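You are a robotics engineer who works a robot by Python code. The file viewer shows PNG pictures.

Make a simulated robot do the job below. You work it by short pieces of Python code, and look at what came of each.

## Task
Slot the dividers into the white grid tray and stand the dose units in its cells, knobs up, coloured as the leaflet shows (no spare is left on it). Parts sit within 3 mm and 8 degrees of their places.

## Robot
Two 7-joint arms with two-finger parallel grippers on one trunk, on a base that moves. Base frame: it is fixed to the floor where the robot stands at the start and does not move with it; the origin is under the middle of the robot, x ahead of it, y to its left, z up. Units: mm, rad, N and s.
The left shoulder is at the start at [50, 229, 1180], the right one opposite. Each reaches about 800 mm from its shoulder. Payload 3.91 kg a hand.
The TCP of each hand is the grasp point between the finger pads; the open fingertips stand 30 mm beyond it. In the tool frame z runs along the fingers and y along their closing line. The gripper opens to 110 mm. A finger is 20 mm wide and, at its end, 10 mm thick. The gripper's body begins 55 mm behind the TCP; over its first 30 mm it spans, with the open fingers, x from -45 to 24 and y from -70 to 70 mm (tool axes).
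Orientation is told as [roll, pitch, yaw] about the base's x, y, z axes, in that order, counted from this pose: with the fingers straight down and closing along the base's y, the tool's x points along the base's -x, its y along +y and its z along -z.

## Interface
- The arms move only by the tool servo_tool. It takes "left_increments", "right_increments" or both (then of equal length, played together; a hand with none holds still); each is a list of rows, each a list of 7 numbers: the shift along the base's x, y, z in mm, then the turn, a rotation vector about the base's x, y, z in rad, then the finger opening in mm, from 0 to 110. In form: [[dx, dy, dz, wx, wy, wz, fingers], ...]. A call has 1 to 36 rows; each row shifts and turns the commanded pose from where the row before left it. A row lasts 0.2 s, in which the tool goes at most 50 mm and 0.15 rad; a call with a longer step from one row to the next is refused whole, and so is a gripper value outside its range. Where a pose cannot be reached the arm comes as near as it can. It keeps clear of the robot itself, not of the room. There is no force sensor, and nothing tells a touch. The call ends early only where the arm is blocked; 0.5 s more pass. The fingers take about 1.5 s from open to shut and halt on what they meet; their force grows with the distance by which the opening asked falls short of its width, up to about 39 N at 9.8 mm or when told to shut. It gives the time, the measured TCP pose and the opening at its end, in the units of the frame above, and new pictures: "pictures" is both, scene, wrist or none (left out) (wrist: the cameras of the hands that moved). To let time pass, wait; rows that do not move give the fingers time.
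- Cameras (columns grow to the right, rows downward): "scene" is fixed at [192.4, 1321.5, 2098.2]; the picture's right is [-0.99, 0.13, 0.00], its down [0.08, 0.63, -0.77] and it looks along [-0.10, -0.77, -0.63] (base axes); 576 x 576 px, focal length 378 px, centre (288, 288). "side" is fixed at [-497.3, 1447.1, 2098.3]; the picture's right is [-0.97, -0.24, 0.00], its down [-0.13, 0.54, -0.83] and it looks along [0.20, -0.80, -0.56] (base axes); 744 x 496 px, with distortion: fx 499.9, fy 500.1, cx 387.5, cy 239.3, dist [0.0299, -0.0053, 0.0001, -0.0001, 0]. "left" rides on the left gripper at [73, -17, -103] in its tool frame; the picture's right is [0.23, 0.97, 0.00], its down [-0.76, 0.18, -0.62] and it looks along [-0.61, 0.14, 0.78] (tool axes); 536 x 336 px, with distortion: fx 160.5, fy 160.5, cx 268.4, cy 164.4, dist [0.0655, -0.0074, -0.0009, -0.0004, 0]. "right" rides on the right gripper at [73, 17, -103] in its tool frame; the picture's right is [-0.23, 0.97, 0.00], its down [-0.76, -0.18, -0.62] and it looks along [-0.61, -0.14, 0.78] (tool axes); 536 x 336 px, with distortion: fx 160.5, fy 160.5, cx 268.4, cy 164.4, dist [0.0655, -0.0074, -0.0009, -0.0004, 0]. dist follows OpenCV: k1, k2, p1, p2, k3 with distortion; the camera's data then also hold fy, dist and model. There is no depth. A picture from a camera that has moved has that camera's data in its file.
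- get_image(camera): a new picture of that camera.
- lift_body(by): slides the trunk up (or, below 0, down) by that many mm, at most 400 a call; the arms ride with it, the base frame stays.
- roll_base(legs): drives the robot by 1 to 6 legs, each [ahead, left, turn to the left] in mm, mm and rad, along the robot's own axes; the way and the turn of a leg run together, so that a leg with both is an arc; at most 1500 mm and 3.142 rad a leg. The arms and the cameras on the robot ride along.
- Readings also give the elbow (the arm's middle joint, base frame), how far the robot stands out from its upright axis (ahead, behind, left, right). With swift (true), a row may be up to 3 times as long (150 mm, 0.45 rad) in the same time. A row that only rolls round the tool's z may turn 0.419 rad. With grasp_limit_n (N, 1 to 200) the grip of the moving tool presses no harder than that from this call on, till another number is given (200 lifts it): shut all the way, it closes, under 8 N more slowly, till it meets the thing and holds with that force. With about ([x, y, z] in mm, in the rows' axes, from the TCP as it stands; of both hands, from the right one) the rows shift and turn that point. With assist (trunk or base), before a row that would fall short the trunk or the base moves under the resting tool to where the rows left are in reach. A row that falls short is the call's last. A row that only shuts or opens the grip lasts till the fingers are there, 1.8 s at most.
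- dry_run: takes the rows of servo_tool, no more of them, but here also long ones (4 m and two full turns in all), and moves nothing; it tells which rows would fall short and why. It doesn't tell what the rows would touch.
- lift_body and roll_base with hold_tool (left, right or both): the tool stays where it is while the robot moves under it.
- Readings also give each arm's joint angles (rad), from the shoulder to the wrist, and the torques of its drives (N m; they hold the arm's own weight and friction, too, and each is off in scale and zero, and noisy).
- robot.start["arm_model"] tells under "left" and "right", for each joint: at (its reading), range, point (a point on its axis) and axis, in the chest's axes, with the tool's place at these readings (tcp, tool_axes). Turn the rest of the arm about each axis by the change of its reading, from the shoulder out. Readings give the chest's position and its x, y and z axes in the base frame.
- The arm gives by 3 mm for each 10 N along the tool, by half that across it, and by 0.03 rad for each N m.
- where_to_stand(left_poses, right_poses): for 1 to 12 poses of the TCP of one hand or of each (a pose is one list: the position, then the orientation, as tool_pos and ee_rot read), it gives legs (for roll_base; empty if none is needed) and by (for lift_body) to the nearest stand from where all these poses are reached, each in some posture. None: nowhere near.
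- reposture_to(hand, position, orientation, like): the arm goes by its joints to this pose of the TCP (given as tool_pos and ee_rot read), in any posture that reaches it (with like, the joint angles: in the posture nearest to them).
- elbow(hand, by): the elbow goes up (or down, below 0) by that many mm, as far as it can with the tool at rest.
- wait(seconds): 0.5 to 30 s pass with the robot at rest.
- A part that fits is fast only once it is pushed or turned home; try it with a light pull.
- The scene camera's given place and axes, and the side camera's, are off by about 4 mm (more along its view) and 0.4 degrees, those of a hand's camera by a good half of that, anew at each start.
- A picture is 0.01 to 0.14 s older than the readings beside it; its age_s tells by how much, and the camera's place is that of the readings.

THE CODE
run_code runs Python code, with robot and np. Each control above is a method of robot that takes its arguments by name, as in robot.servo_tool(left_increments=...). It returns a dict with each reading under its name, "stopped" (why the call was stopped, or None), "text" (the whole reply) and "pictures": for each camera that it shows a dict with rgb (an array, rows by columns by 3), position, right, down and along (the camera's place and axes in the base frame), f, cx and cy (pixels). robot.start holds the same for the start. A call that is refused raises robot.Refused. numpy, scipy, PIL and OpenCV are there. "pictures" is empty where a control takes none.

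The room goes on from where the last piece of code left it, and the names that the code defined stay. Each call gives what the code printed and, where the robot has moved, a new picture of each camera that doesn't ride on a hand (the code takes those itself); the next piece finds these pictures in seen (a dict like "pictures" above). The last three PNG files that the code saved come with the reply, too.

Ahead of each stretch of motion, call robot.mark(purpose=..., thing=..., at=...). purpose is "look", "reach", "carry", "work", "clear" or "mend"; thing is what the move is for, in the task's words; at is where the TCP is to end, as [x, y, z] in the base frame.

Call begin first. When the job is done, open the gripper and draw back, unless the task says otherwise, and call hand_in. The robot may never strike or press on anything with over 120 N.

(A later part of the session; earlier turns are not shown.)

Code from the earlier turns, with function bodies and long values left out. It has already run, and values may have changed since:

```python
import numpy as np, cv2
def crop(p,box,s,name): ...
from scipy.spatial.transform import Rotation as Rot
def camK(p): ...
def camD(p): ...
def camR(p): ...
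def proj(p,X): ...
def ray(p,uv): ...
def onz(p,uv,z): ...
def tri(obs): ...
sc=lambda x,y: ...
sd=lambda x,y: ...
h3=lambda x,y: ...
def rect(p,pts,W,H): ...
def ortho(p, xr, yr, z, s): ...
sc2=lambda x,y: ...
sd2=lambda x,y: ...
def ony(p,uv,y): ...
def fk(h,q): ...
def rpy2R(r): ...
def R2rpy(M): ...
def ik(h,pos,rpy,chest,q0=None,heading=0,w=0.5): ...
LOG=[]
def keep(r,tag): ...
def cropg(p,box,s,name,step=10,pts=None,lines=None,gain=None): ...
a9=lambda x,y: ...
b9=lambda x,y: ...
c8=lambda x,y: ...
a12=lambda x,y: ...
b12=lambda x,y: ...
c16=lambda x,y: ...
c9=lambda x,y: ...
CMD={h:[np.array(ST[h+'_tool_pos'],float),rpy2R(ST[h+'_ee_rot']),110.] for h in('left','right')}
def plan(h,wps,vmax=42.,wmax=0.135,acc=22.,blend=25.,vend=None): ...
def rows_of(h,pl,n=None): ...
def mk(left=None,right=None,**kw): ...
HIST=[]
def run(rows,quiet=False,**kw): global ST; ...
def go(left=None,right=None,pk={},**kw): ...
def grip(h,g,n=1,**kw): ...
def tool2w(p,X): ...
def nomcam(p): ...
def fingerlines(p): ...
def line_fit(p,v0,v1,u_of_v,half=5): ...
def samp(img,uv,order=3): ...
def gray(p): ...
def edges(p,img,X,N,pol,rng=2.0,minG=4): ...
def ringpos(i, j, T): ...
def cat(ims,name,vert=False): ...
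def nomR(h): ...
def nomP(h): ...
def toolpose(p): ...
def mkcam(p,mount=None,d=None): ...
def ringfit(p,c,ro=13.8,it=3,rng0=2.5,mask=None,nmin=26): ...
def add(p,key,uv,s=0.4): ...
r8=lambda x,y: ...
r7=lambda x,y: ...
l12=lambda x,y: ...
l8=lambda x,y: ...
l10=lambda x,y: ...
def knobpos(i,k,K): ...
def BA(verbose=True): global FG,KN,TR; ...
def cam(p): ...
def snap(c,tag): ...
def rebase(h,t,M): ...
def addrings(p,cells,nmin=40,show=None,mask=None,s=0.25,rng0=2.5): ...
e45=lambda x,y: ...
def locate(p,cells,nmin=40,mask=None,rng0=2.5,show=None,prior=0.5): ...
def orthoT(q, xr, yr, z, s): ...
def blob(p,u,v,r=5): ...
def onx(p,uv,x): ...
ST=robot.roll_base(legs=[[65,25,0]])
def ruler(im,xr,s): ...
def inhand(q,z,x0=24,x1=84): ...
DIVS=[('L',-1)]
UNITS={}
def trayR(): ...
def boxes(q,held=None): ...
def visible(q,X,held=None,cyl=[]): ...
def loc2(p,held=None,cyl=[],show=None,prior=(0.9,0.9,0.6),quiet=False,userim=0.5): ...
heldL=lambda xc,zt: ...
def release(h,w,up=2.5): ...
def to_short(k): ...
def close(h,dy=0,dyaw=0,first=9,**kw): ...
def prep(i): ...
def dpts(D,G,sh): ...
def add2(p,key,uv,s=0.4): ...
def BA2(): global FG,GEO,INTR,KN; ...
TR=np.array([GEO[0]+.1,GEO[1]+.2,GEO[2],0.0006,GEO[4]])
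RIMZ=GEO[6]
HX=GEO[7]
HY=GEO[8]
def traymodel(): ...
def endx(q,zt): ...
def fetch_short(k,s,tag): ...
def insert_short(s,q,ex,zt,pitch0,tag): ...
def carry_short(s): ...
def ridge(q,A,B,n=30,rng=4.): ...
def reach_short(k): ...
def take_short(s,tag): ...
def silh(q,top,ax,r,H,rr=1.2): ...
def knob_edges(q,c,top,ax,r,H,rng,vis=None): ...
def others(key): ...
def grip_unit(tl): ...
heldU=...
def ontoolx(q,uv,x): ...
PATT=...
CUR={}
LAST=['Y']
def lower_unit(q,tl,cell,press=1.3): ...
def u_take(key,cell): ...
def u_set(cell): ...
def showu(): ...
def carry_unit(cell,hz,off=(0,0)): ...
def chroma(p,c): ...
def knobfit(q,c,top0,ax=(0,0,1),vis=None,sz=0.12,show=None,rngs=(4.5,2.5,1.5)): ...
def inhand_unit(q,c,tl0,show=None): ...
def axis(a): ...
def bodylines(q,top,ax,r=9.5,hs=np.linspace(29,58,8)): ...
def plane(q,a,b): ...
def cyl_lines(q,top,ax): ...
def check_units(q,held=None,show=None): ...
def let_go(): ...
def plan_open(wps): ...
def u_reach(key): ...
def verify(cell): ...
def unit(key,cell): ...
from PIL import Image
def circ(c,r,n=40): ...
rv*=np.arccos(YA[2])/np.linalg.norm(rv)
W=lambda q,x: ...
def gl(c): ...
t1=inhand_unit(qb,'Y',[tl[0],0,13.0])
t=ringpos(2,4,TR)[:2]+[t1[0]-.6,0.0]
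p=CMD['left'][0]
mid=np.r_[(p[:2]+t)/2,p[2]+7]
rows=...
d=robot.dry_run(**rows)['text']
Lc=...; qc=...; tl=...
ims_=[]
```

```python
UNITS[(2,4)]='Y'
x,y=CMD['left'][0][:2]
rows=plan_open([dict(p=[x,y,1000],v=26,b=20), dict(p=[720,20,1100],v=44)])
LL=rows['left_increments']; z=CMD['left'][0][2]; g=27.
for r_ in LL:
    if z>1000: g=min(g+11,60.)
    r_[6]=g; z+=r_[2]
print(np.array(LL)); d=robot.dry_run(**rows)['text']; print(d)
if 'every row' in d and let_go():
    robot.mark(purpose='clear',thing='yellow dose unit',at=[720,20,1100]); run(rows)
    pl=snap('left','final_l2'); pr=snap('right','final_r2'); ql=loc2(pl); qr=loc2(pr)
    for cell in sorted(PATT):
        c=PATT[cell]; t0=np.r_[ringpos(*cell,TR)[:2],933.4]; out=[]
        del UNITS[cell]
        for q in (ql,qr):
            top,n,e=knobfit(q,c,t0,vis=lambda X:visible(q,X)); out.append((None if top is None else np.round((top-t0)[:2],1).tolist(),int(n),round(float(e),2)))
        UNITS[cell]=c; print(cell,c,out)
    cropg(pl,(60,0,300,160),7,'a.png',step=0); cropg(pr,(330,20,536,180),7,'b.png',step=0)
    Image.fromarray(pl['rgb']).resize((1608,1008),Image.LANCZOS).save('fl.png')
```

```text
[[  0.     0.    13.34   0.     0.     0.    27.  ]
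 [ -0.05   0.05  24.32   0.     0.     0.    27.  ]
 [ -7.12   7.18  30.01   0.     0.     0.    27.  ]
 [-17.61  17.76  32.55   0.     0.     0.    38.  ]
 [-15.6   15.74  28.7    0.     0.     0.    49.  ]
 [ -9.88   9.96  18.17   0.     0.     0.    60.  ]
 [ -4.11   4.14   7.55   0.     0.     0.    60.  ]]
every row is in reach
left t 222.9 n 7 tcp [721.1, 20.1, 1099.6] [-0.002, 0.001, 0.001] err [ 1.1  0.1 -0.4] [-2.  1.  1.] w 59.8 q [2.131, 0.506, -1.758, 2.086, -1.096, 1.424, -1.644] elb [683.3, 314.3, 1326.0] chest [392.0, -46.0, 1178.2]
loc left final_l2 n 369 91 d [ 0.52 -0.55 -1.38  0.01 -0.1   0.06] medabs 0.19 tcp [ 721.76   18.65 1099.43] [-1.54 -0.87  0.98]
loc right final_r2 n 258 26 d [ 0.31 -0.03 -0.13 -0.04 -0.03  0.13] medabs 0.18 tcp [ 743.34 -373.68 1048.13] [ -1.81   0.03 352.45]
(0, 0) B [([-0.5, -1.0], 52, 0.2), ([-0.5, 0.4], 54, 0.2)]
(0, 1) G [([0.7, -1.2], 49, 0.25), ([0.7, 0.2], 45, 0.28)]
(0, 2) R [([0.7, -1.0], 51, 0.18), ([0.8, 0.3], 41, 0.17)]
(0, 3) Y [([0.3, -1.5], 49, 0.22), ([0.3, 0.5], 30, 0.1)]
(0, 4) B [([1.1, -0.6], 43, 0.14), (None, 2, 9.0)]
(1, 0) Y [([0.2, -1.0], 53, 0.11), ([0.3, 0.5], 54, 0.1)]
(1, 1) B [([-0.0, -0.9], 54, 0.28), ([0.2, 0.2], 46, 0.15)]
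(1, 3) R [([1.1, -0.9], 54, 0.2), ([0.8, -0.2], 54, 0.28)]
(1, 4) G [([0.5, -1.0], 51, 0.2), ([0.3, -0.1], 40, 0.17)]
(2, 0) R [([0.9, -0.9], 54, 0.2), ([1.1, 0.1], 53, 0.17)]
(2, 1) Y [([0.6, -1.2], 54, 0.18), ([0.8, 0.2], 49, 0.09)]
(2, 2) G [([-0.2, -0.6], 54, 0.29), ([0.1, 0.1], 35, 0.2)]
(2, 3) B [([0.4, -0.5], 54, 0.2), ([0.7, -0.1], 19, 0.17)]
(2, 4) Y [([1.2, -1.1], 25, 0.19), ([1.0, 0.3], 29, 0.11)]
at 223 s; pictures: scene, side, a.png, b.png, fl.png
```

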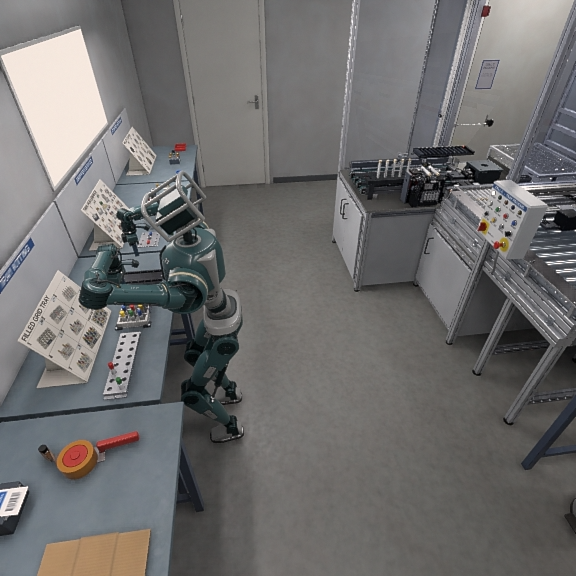

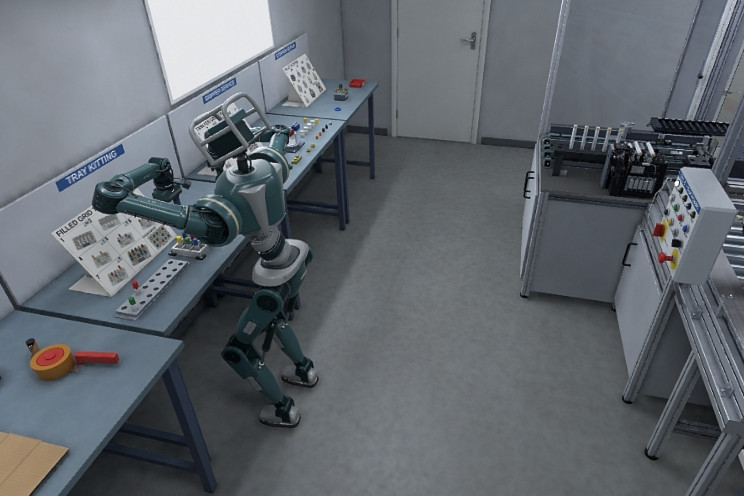

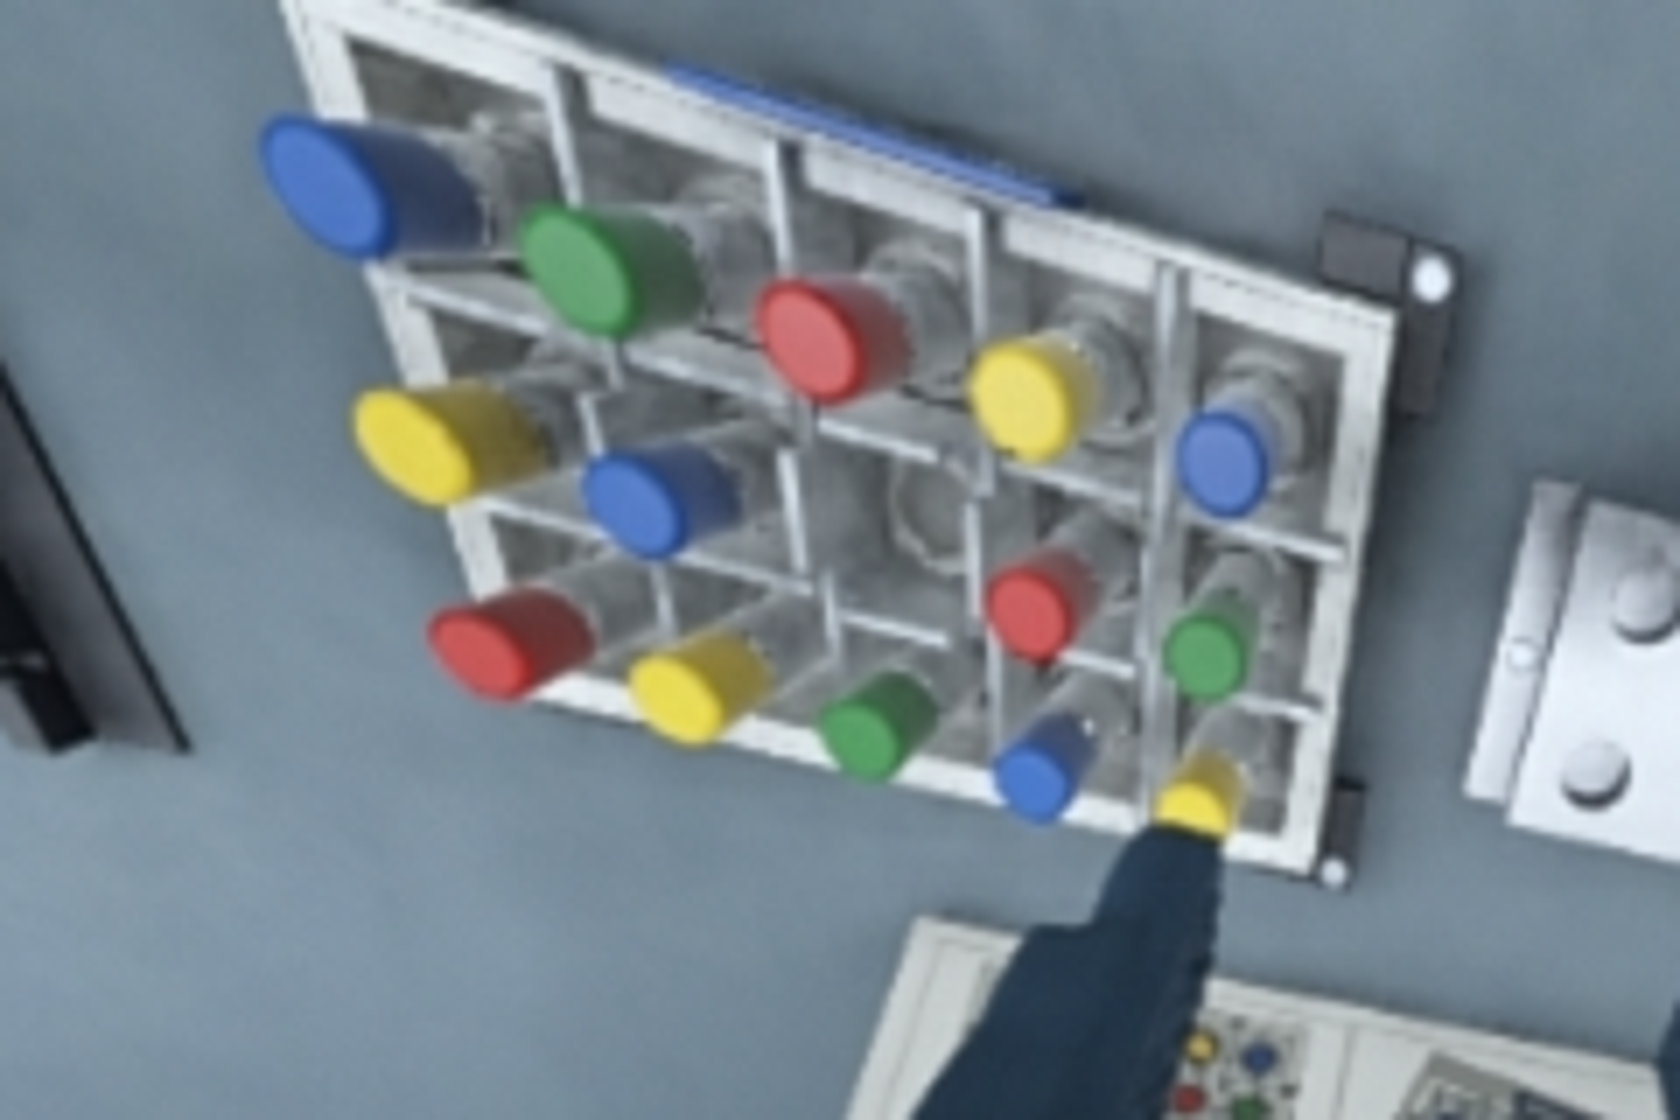

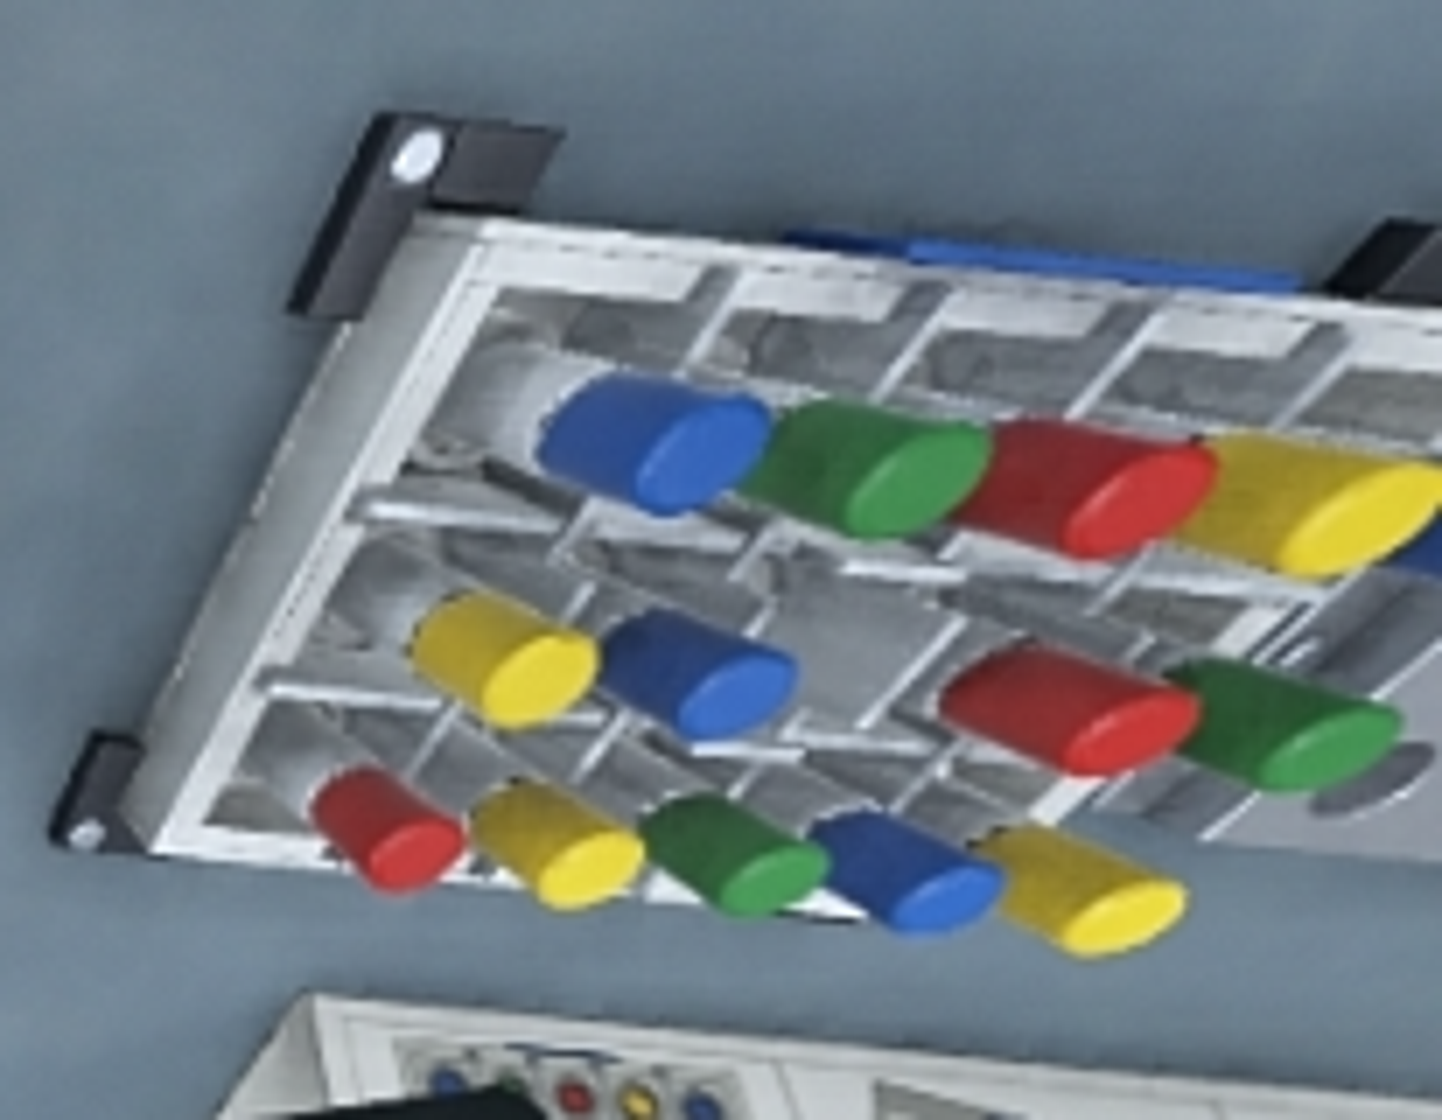

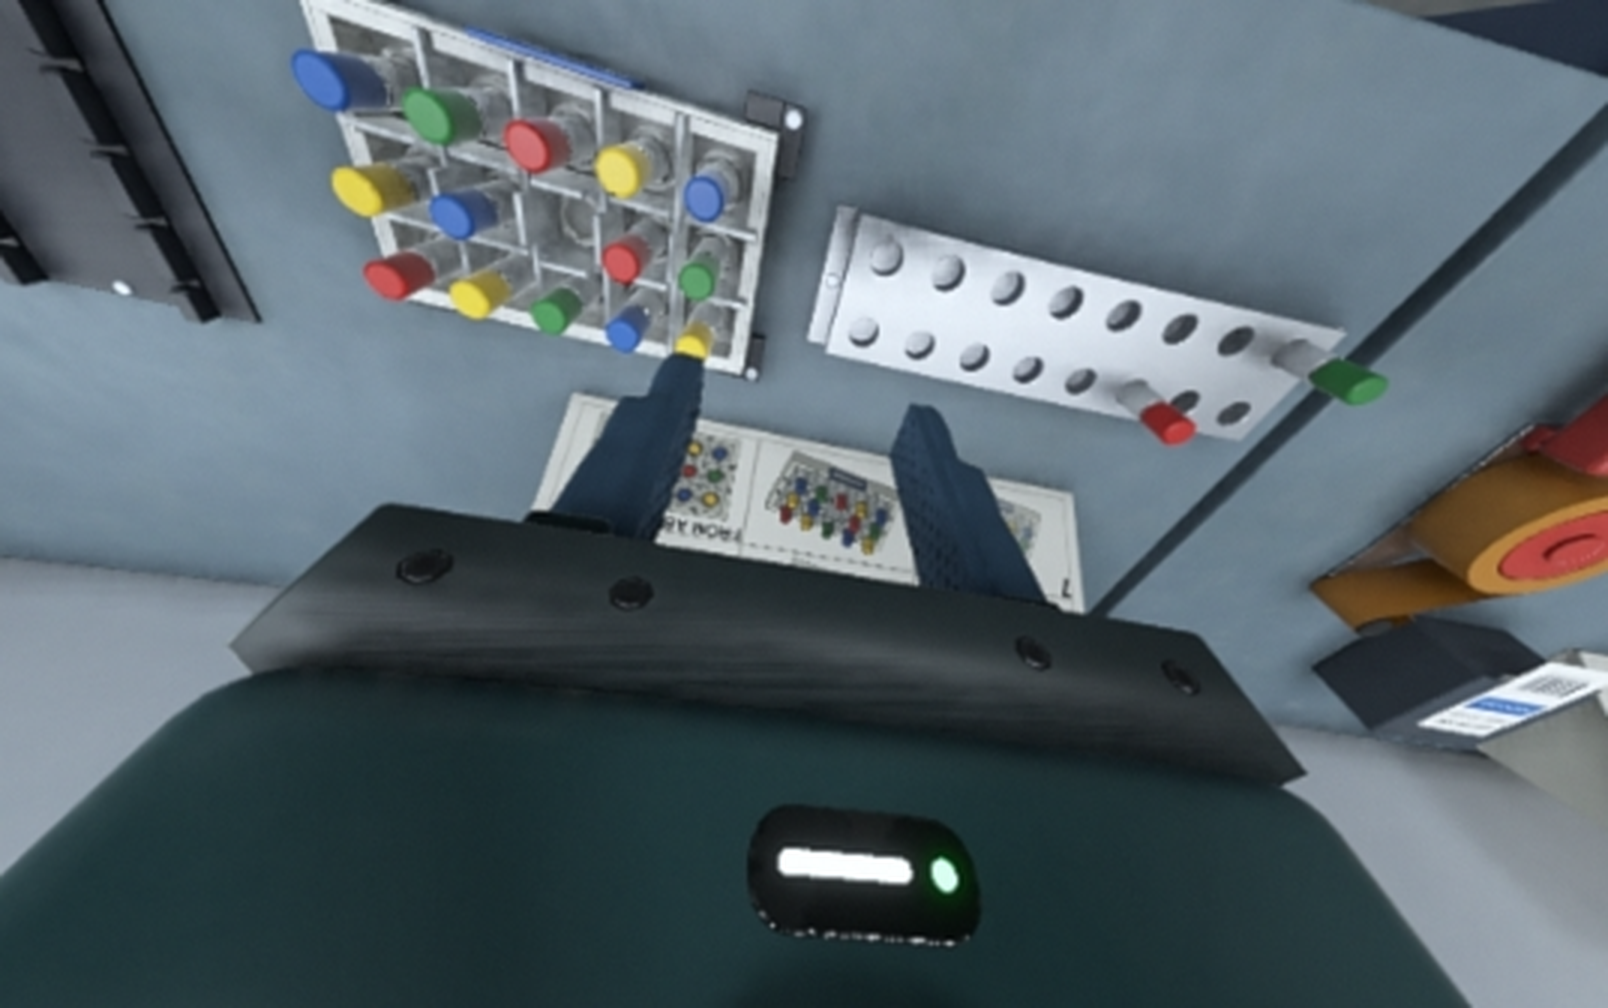

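```python
print(DIVS,RIMZ,HX,HY)
for q in (ql,qr):
    Xs,Ns,Ks,a,e=q['res']
    print(q['cam'],[(int(k),int((Ks==k).sum()),round(float(np.median(e[Ks==k])),2),round(float(np.median(np.abs(e[Ks==k]))),2)) for k in np.unique(Ks)])
X_,N_,Pl_,K_=traymodel()
cat([cropg(ql,(90,0,270,135),6,None,step=0,pts=proj(ql,X_[K_>0][::2])),cropg(qr,(335,35,536,165),4.5,None,step=0,pts=proj(qr,X_[K_>0][::2]))],'a.png')
ims_=[cropg(LOG[i],(100,110,330,260),4,None,step=0).rotate(180) for i in (135,137)]
im3=cropg(LOG[134] if False else pr,(370,150,536,240),6,None,step=0).rotate(180)
cat([cat_ for cat_ in ims_],'b.png')
cat([cropg(LOG[i],(120,120,330,250),4.5,None,step=0).rotate(180) for i in (61,77)],'c.png')
```

```text
[('L', -1), ('L', 1), ('S', 1.5), ('S', 0.5), ('S', -0.5), ('S', -1.5)] 890.2334210227426 56.89677743414106 94.7989237433379
left [(0, 91, 0.01, 0.21), (1, 82, -0.14, 0.16), (2, 87, -0.03, 0.22), (3, 53, -0.22, 0.22), (4, 56, 0.21, 0.21)]
right [(0, 26, 0.04, 0.27), (1, 68, -0.04, 0.16), (2, 72, 0.1, 0.25), (3, 45, -0.18, 0.18), (4, 47, 0.1, 0.1)]
at 223 s; pictures: a.png, b.png, c.png
```

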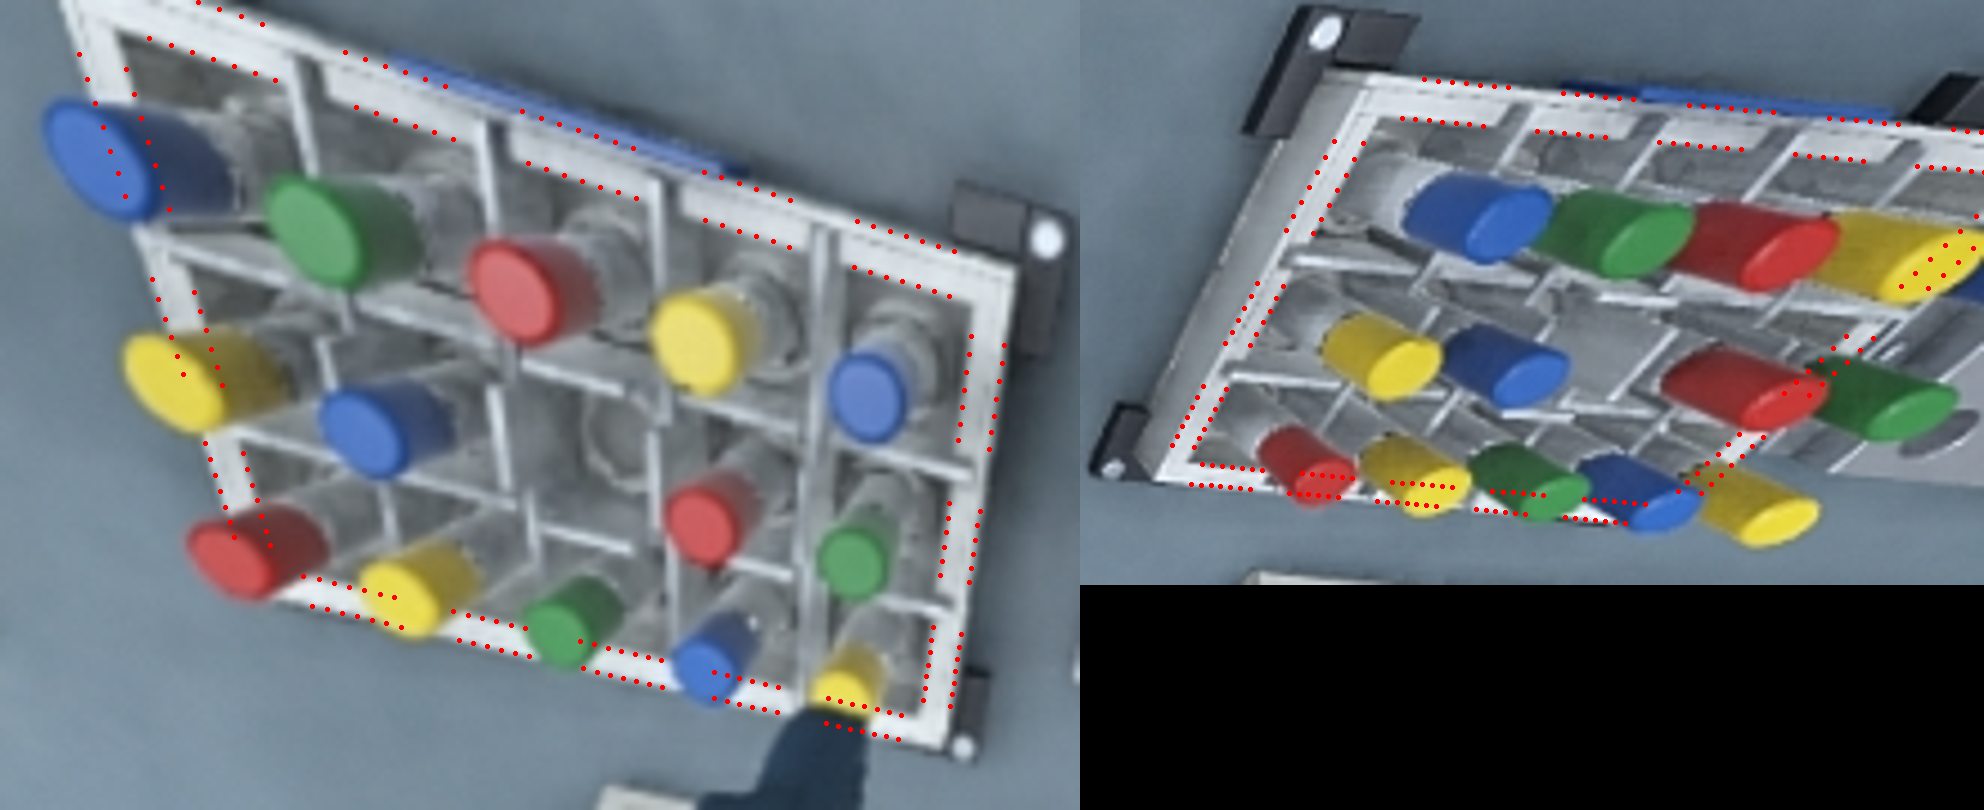

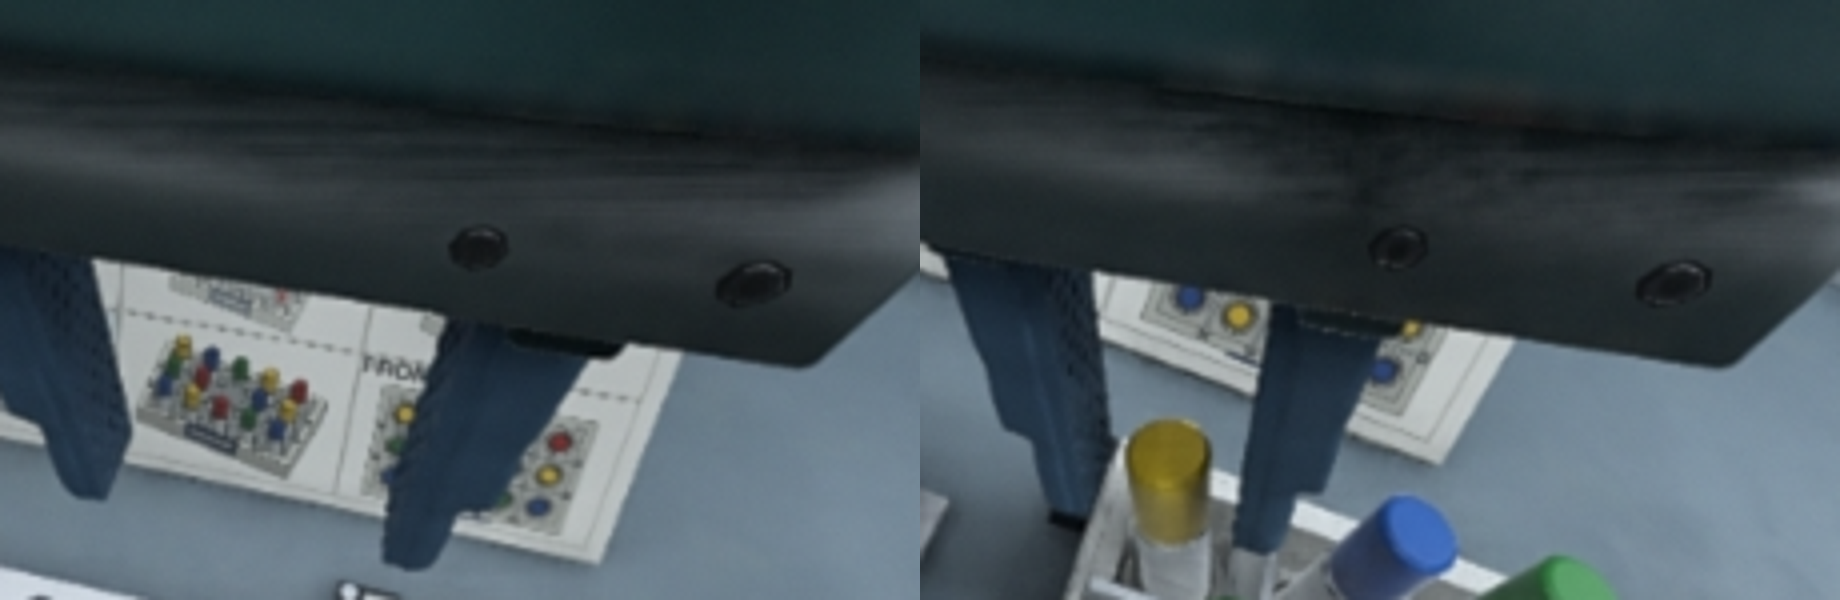

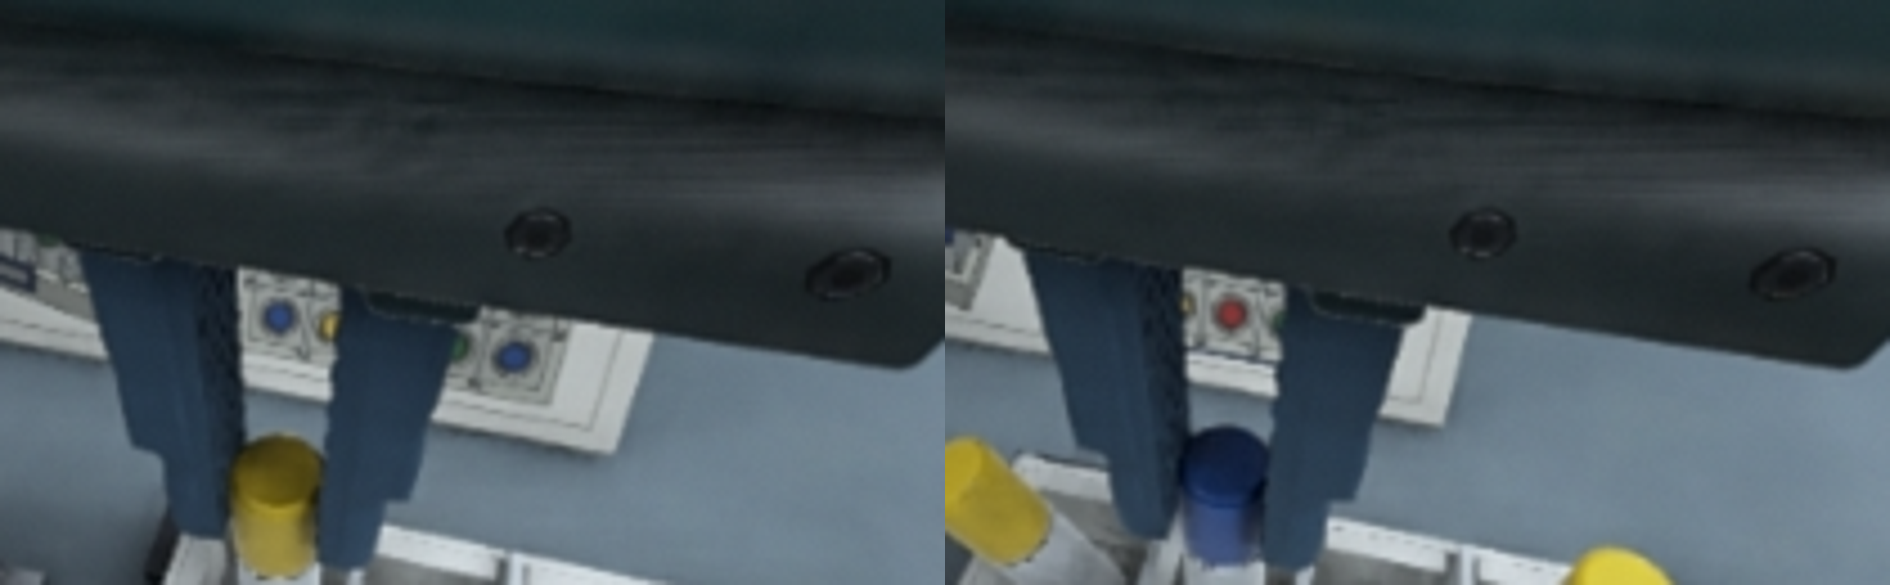

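```python
A_=trayR(); c_=np.array([TR[0],TR[1],0]); pts=[]
for k,s in DIVS:
    if k=='L': ys=np.arange(-99,99.1,6); P=np.c_[np.full(len(ys),s*TR[4]/2),ys,np.full(len(ys),896)]
    else: xs=np.arange(-60,60.1,6); P=np.c_[xs,np.full(len(xs),s*TR[4]),np.full(len(xs),896)]
    pts.append(c_+P@A_.T)
pts=np.vstack(pts)
cropg(ql,(90,0,270,135),9,'a.png',step=0,pts=proj(ql,pts[visible(ql,pts)]))
cropg(qr,(335,35,536,165),8,'b.png',step=0,pts=proj(qr,pts[visible(qr,pts)]))
p0=LOG[53]; q0=loc2(p0,quiet=True); 
cropg(q0,(335,35,536,165),8,'c.png',step=0,pts=proj(q0,pts))
```

```text
at 223 s; pictures: a.png, b.png, c.png
```

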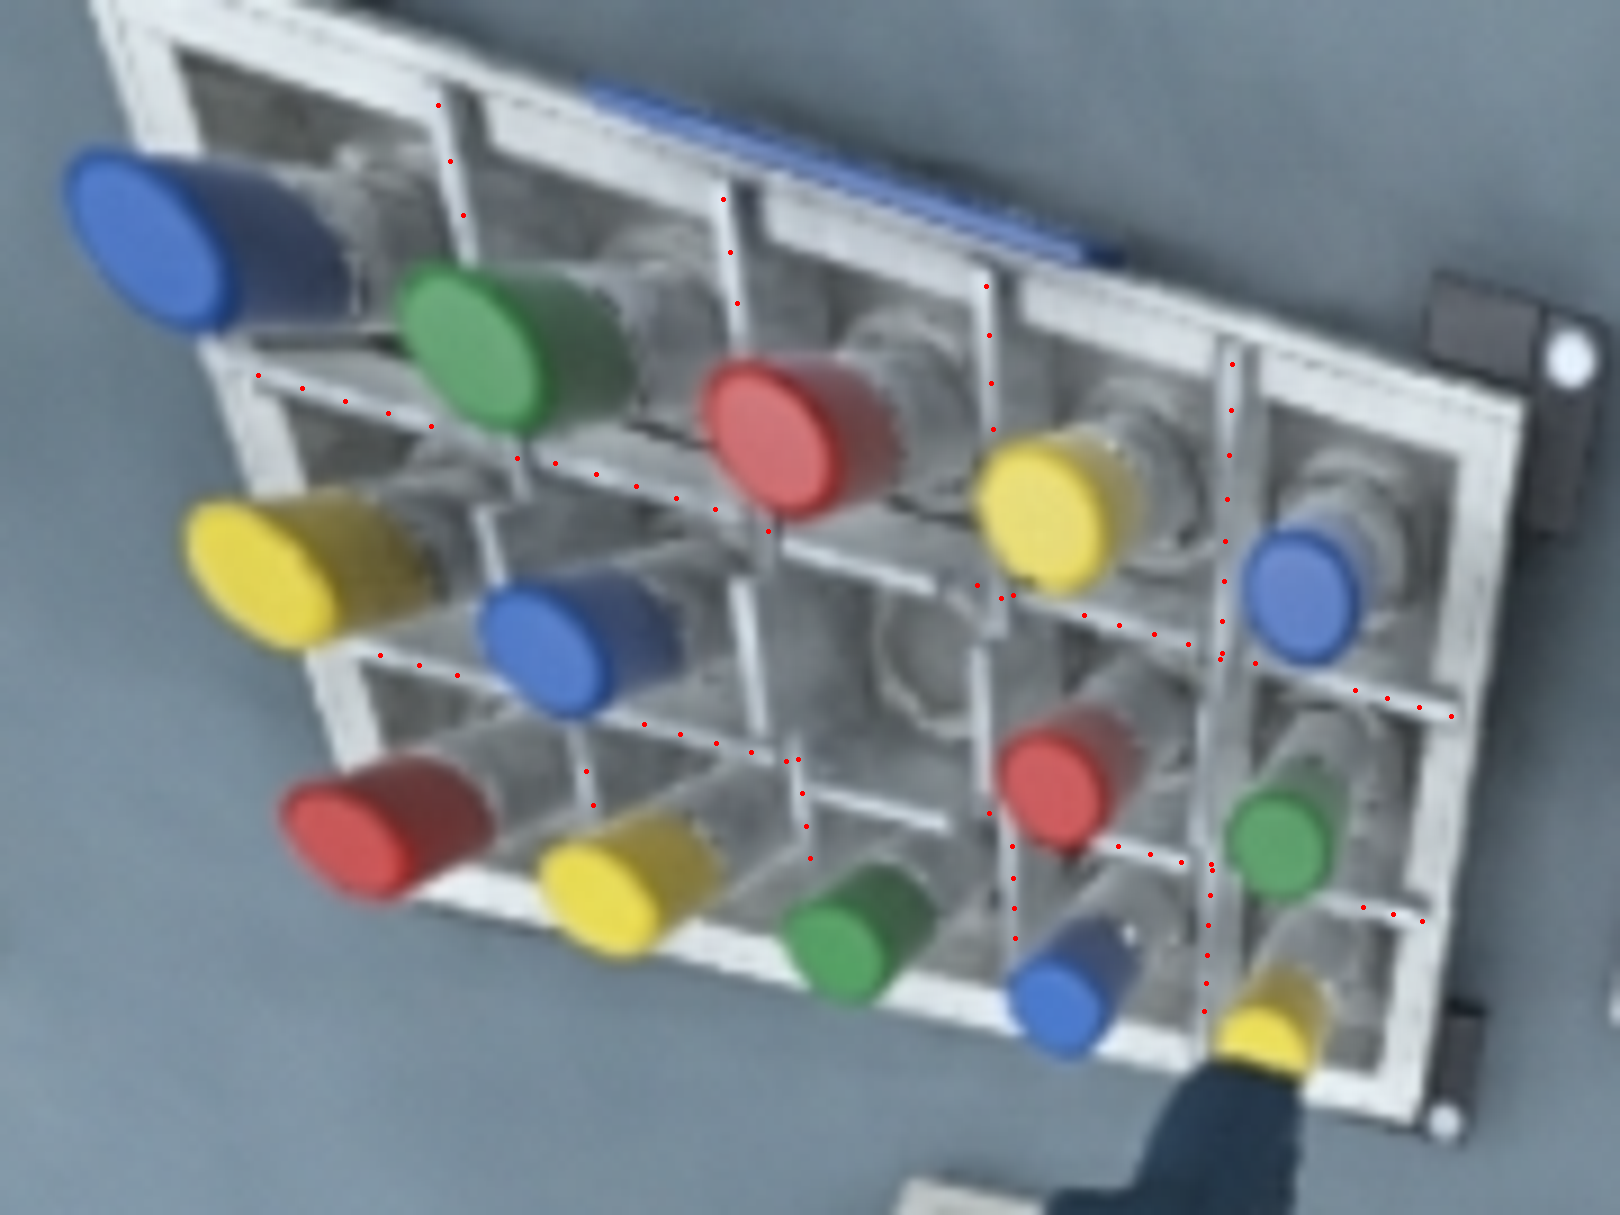

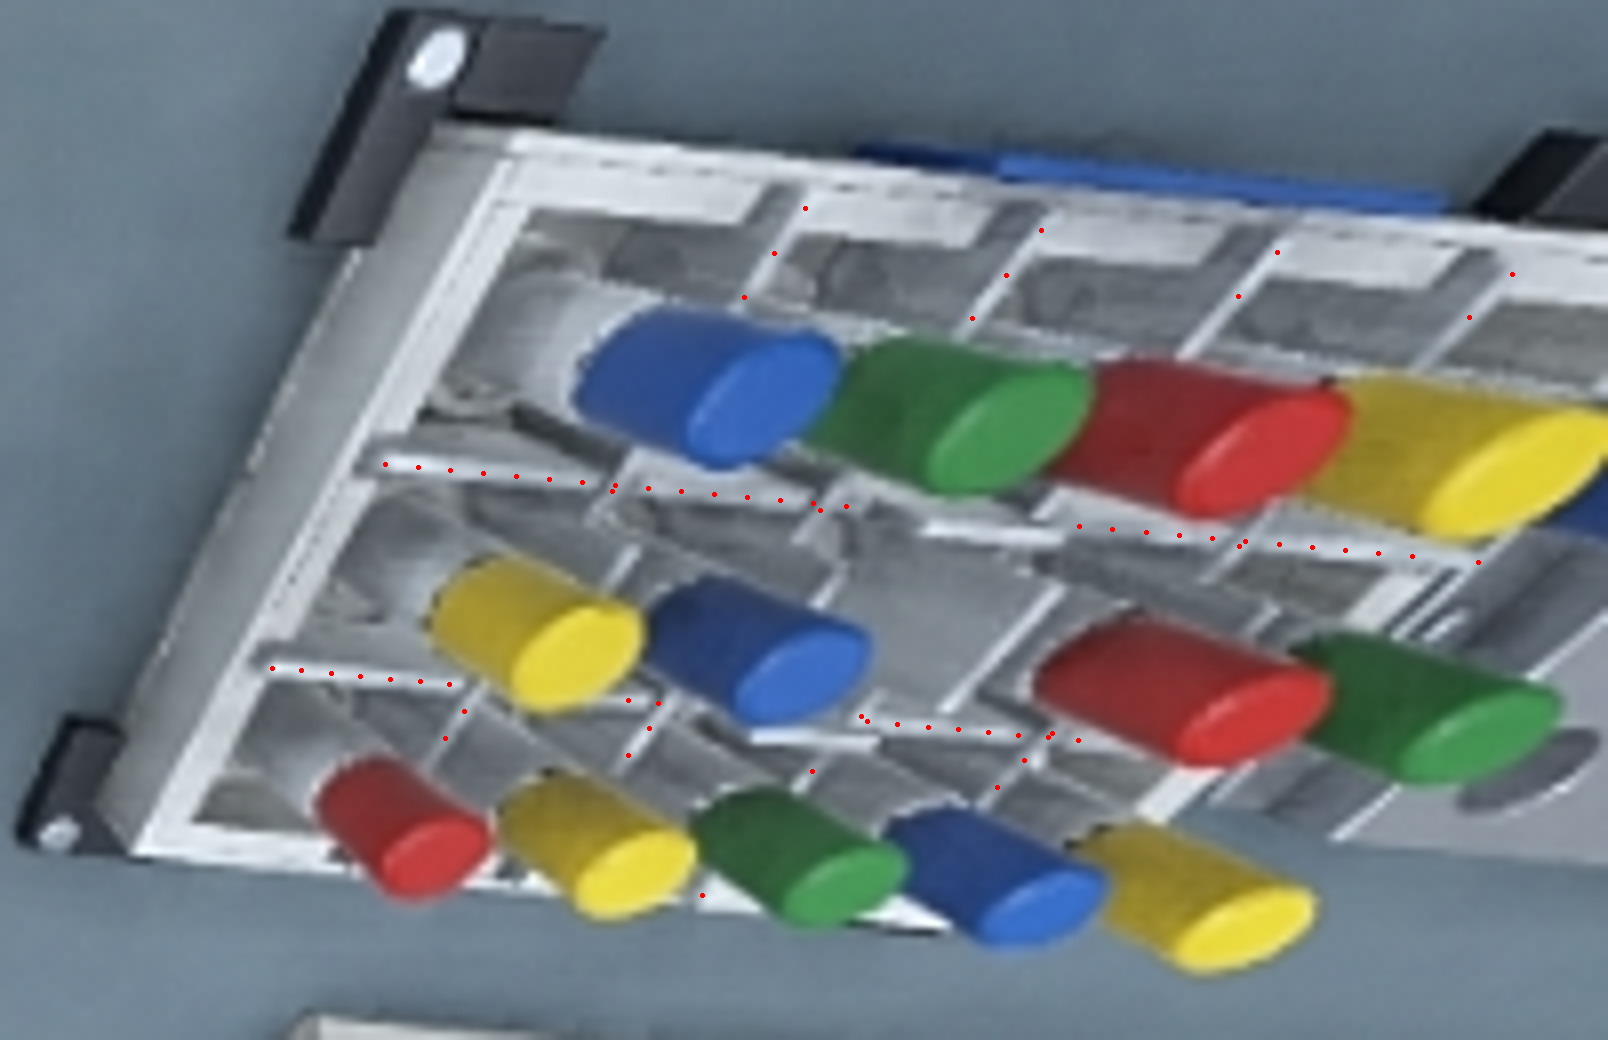

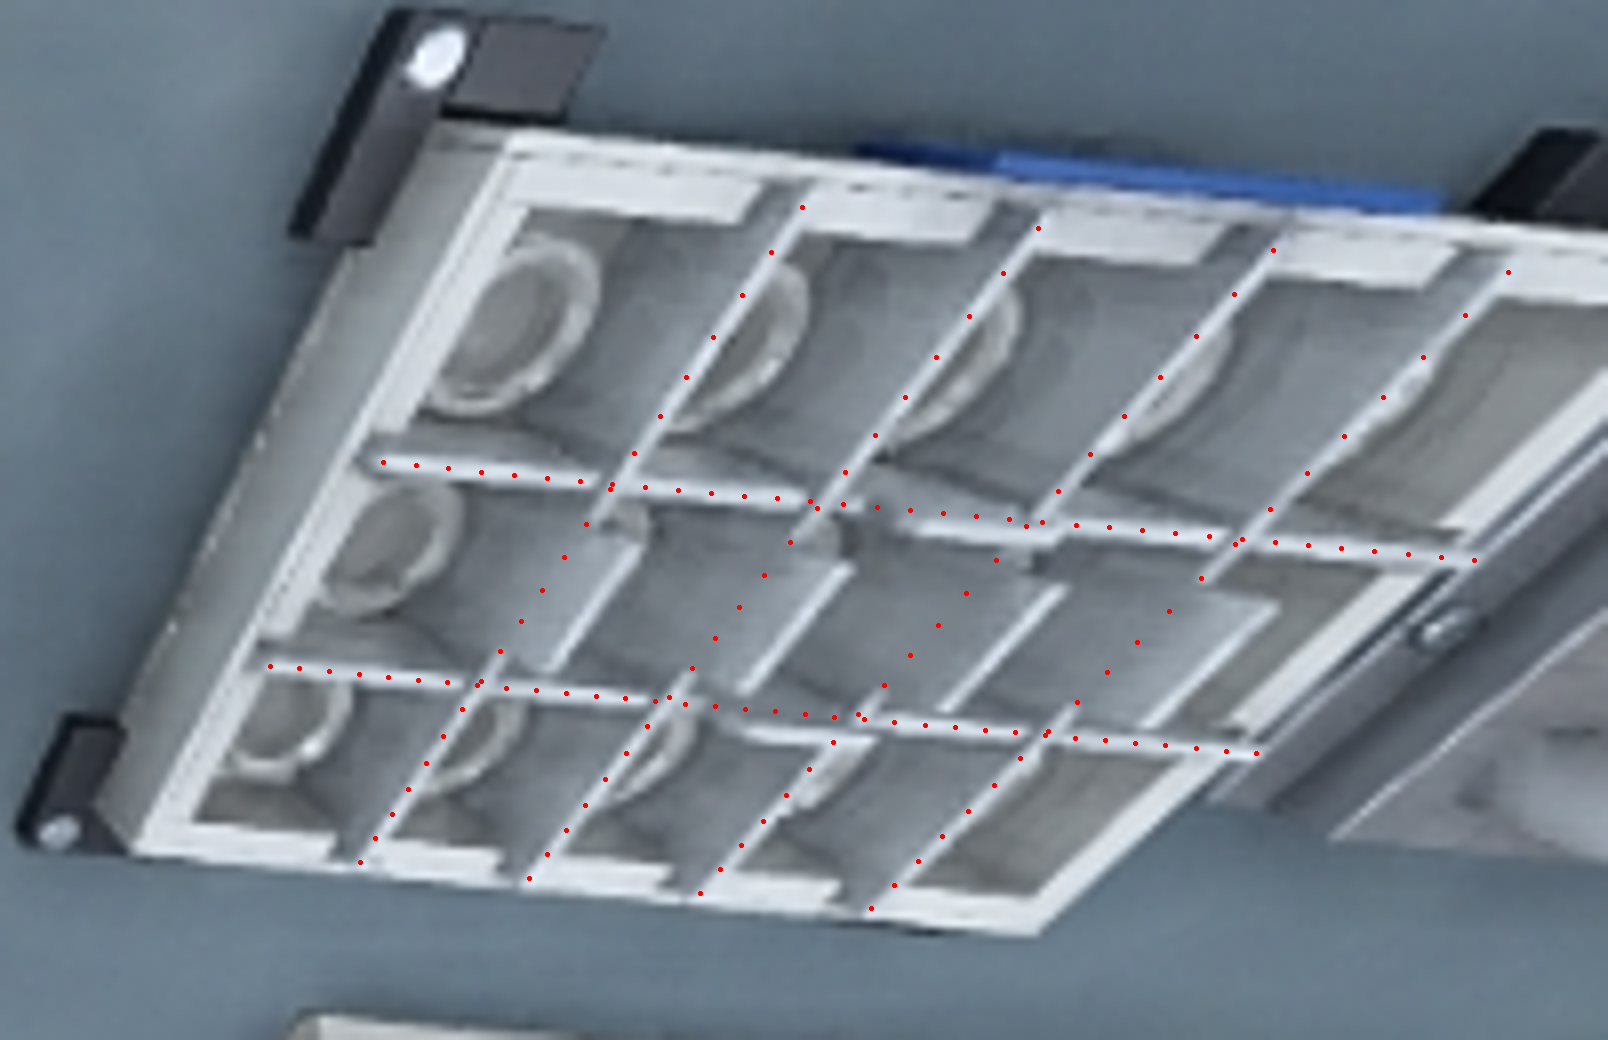

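Request:
hand_in()

```text
Handed in.
```

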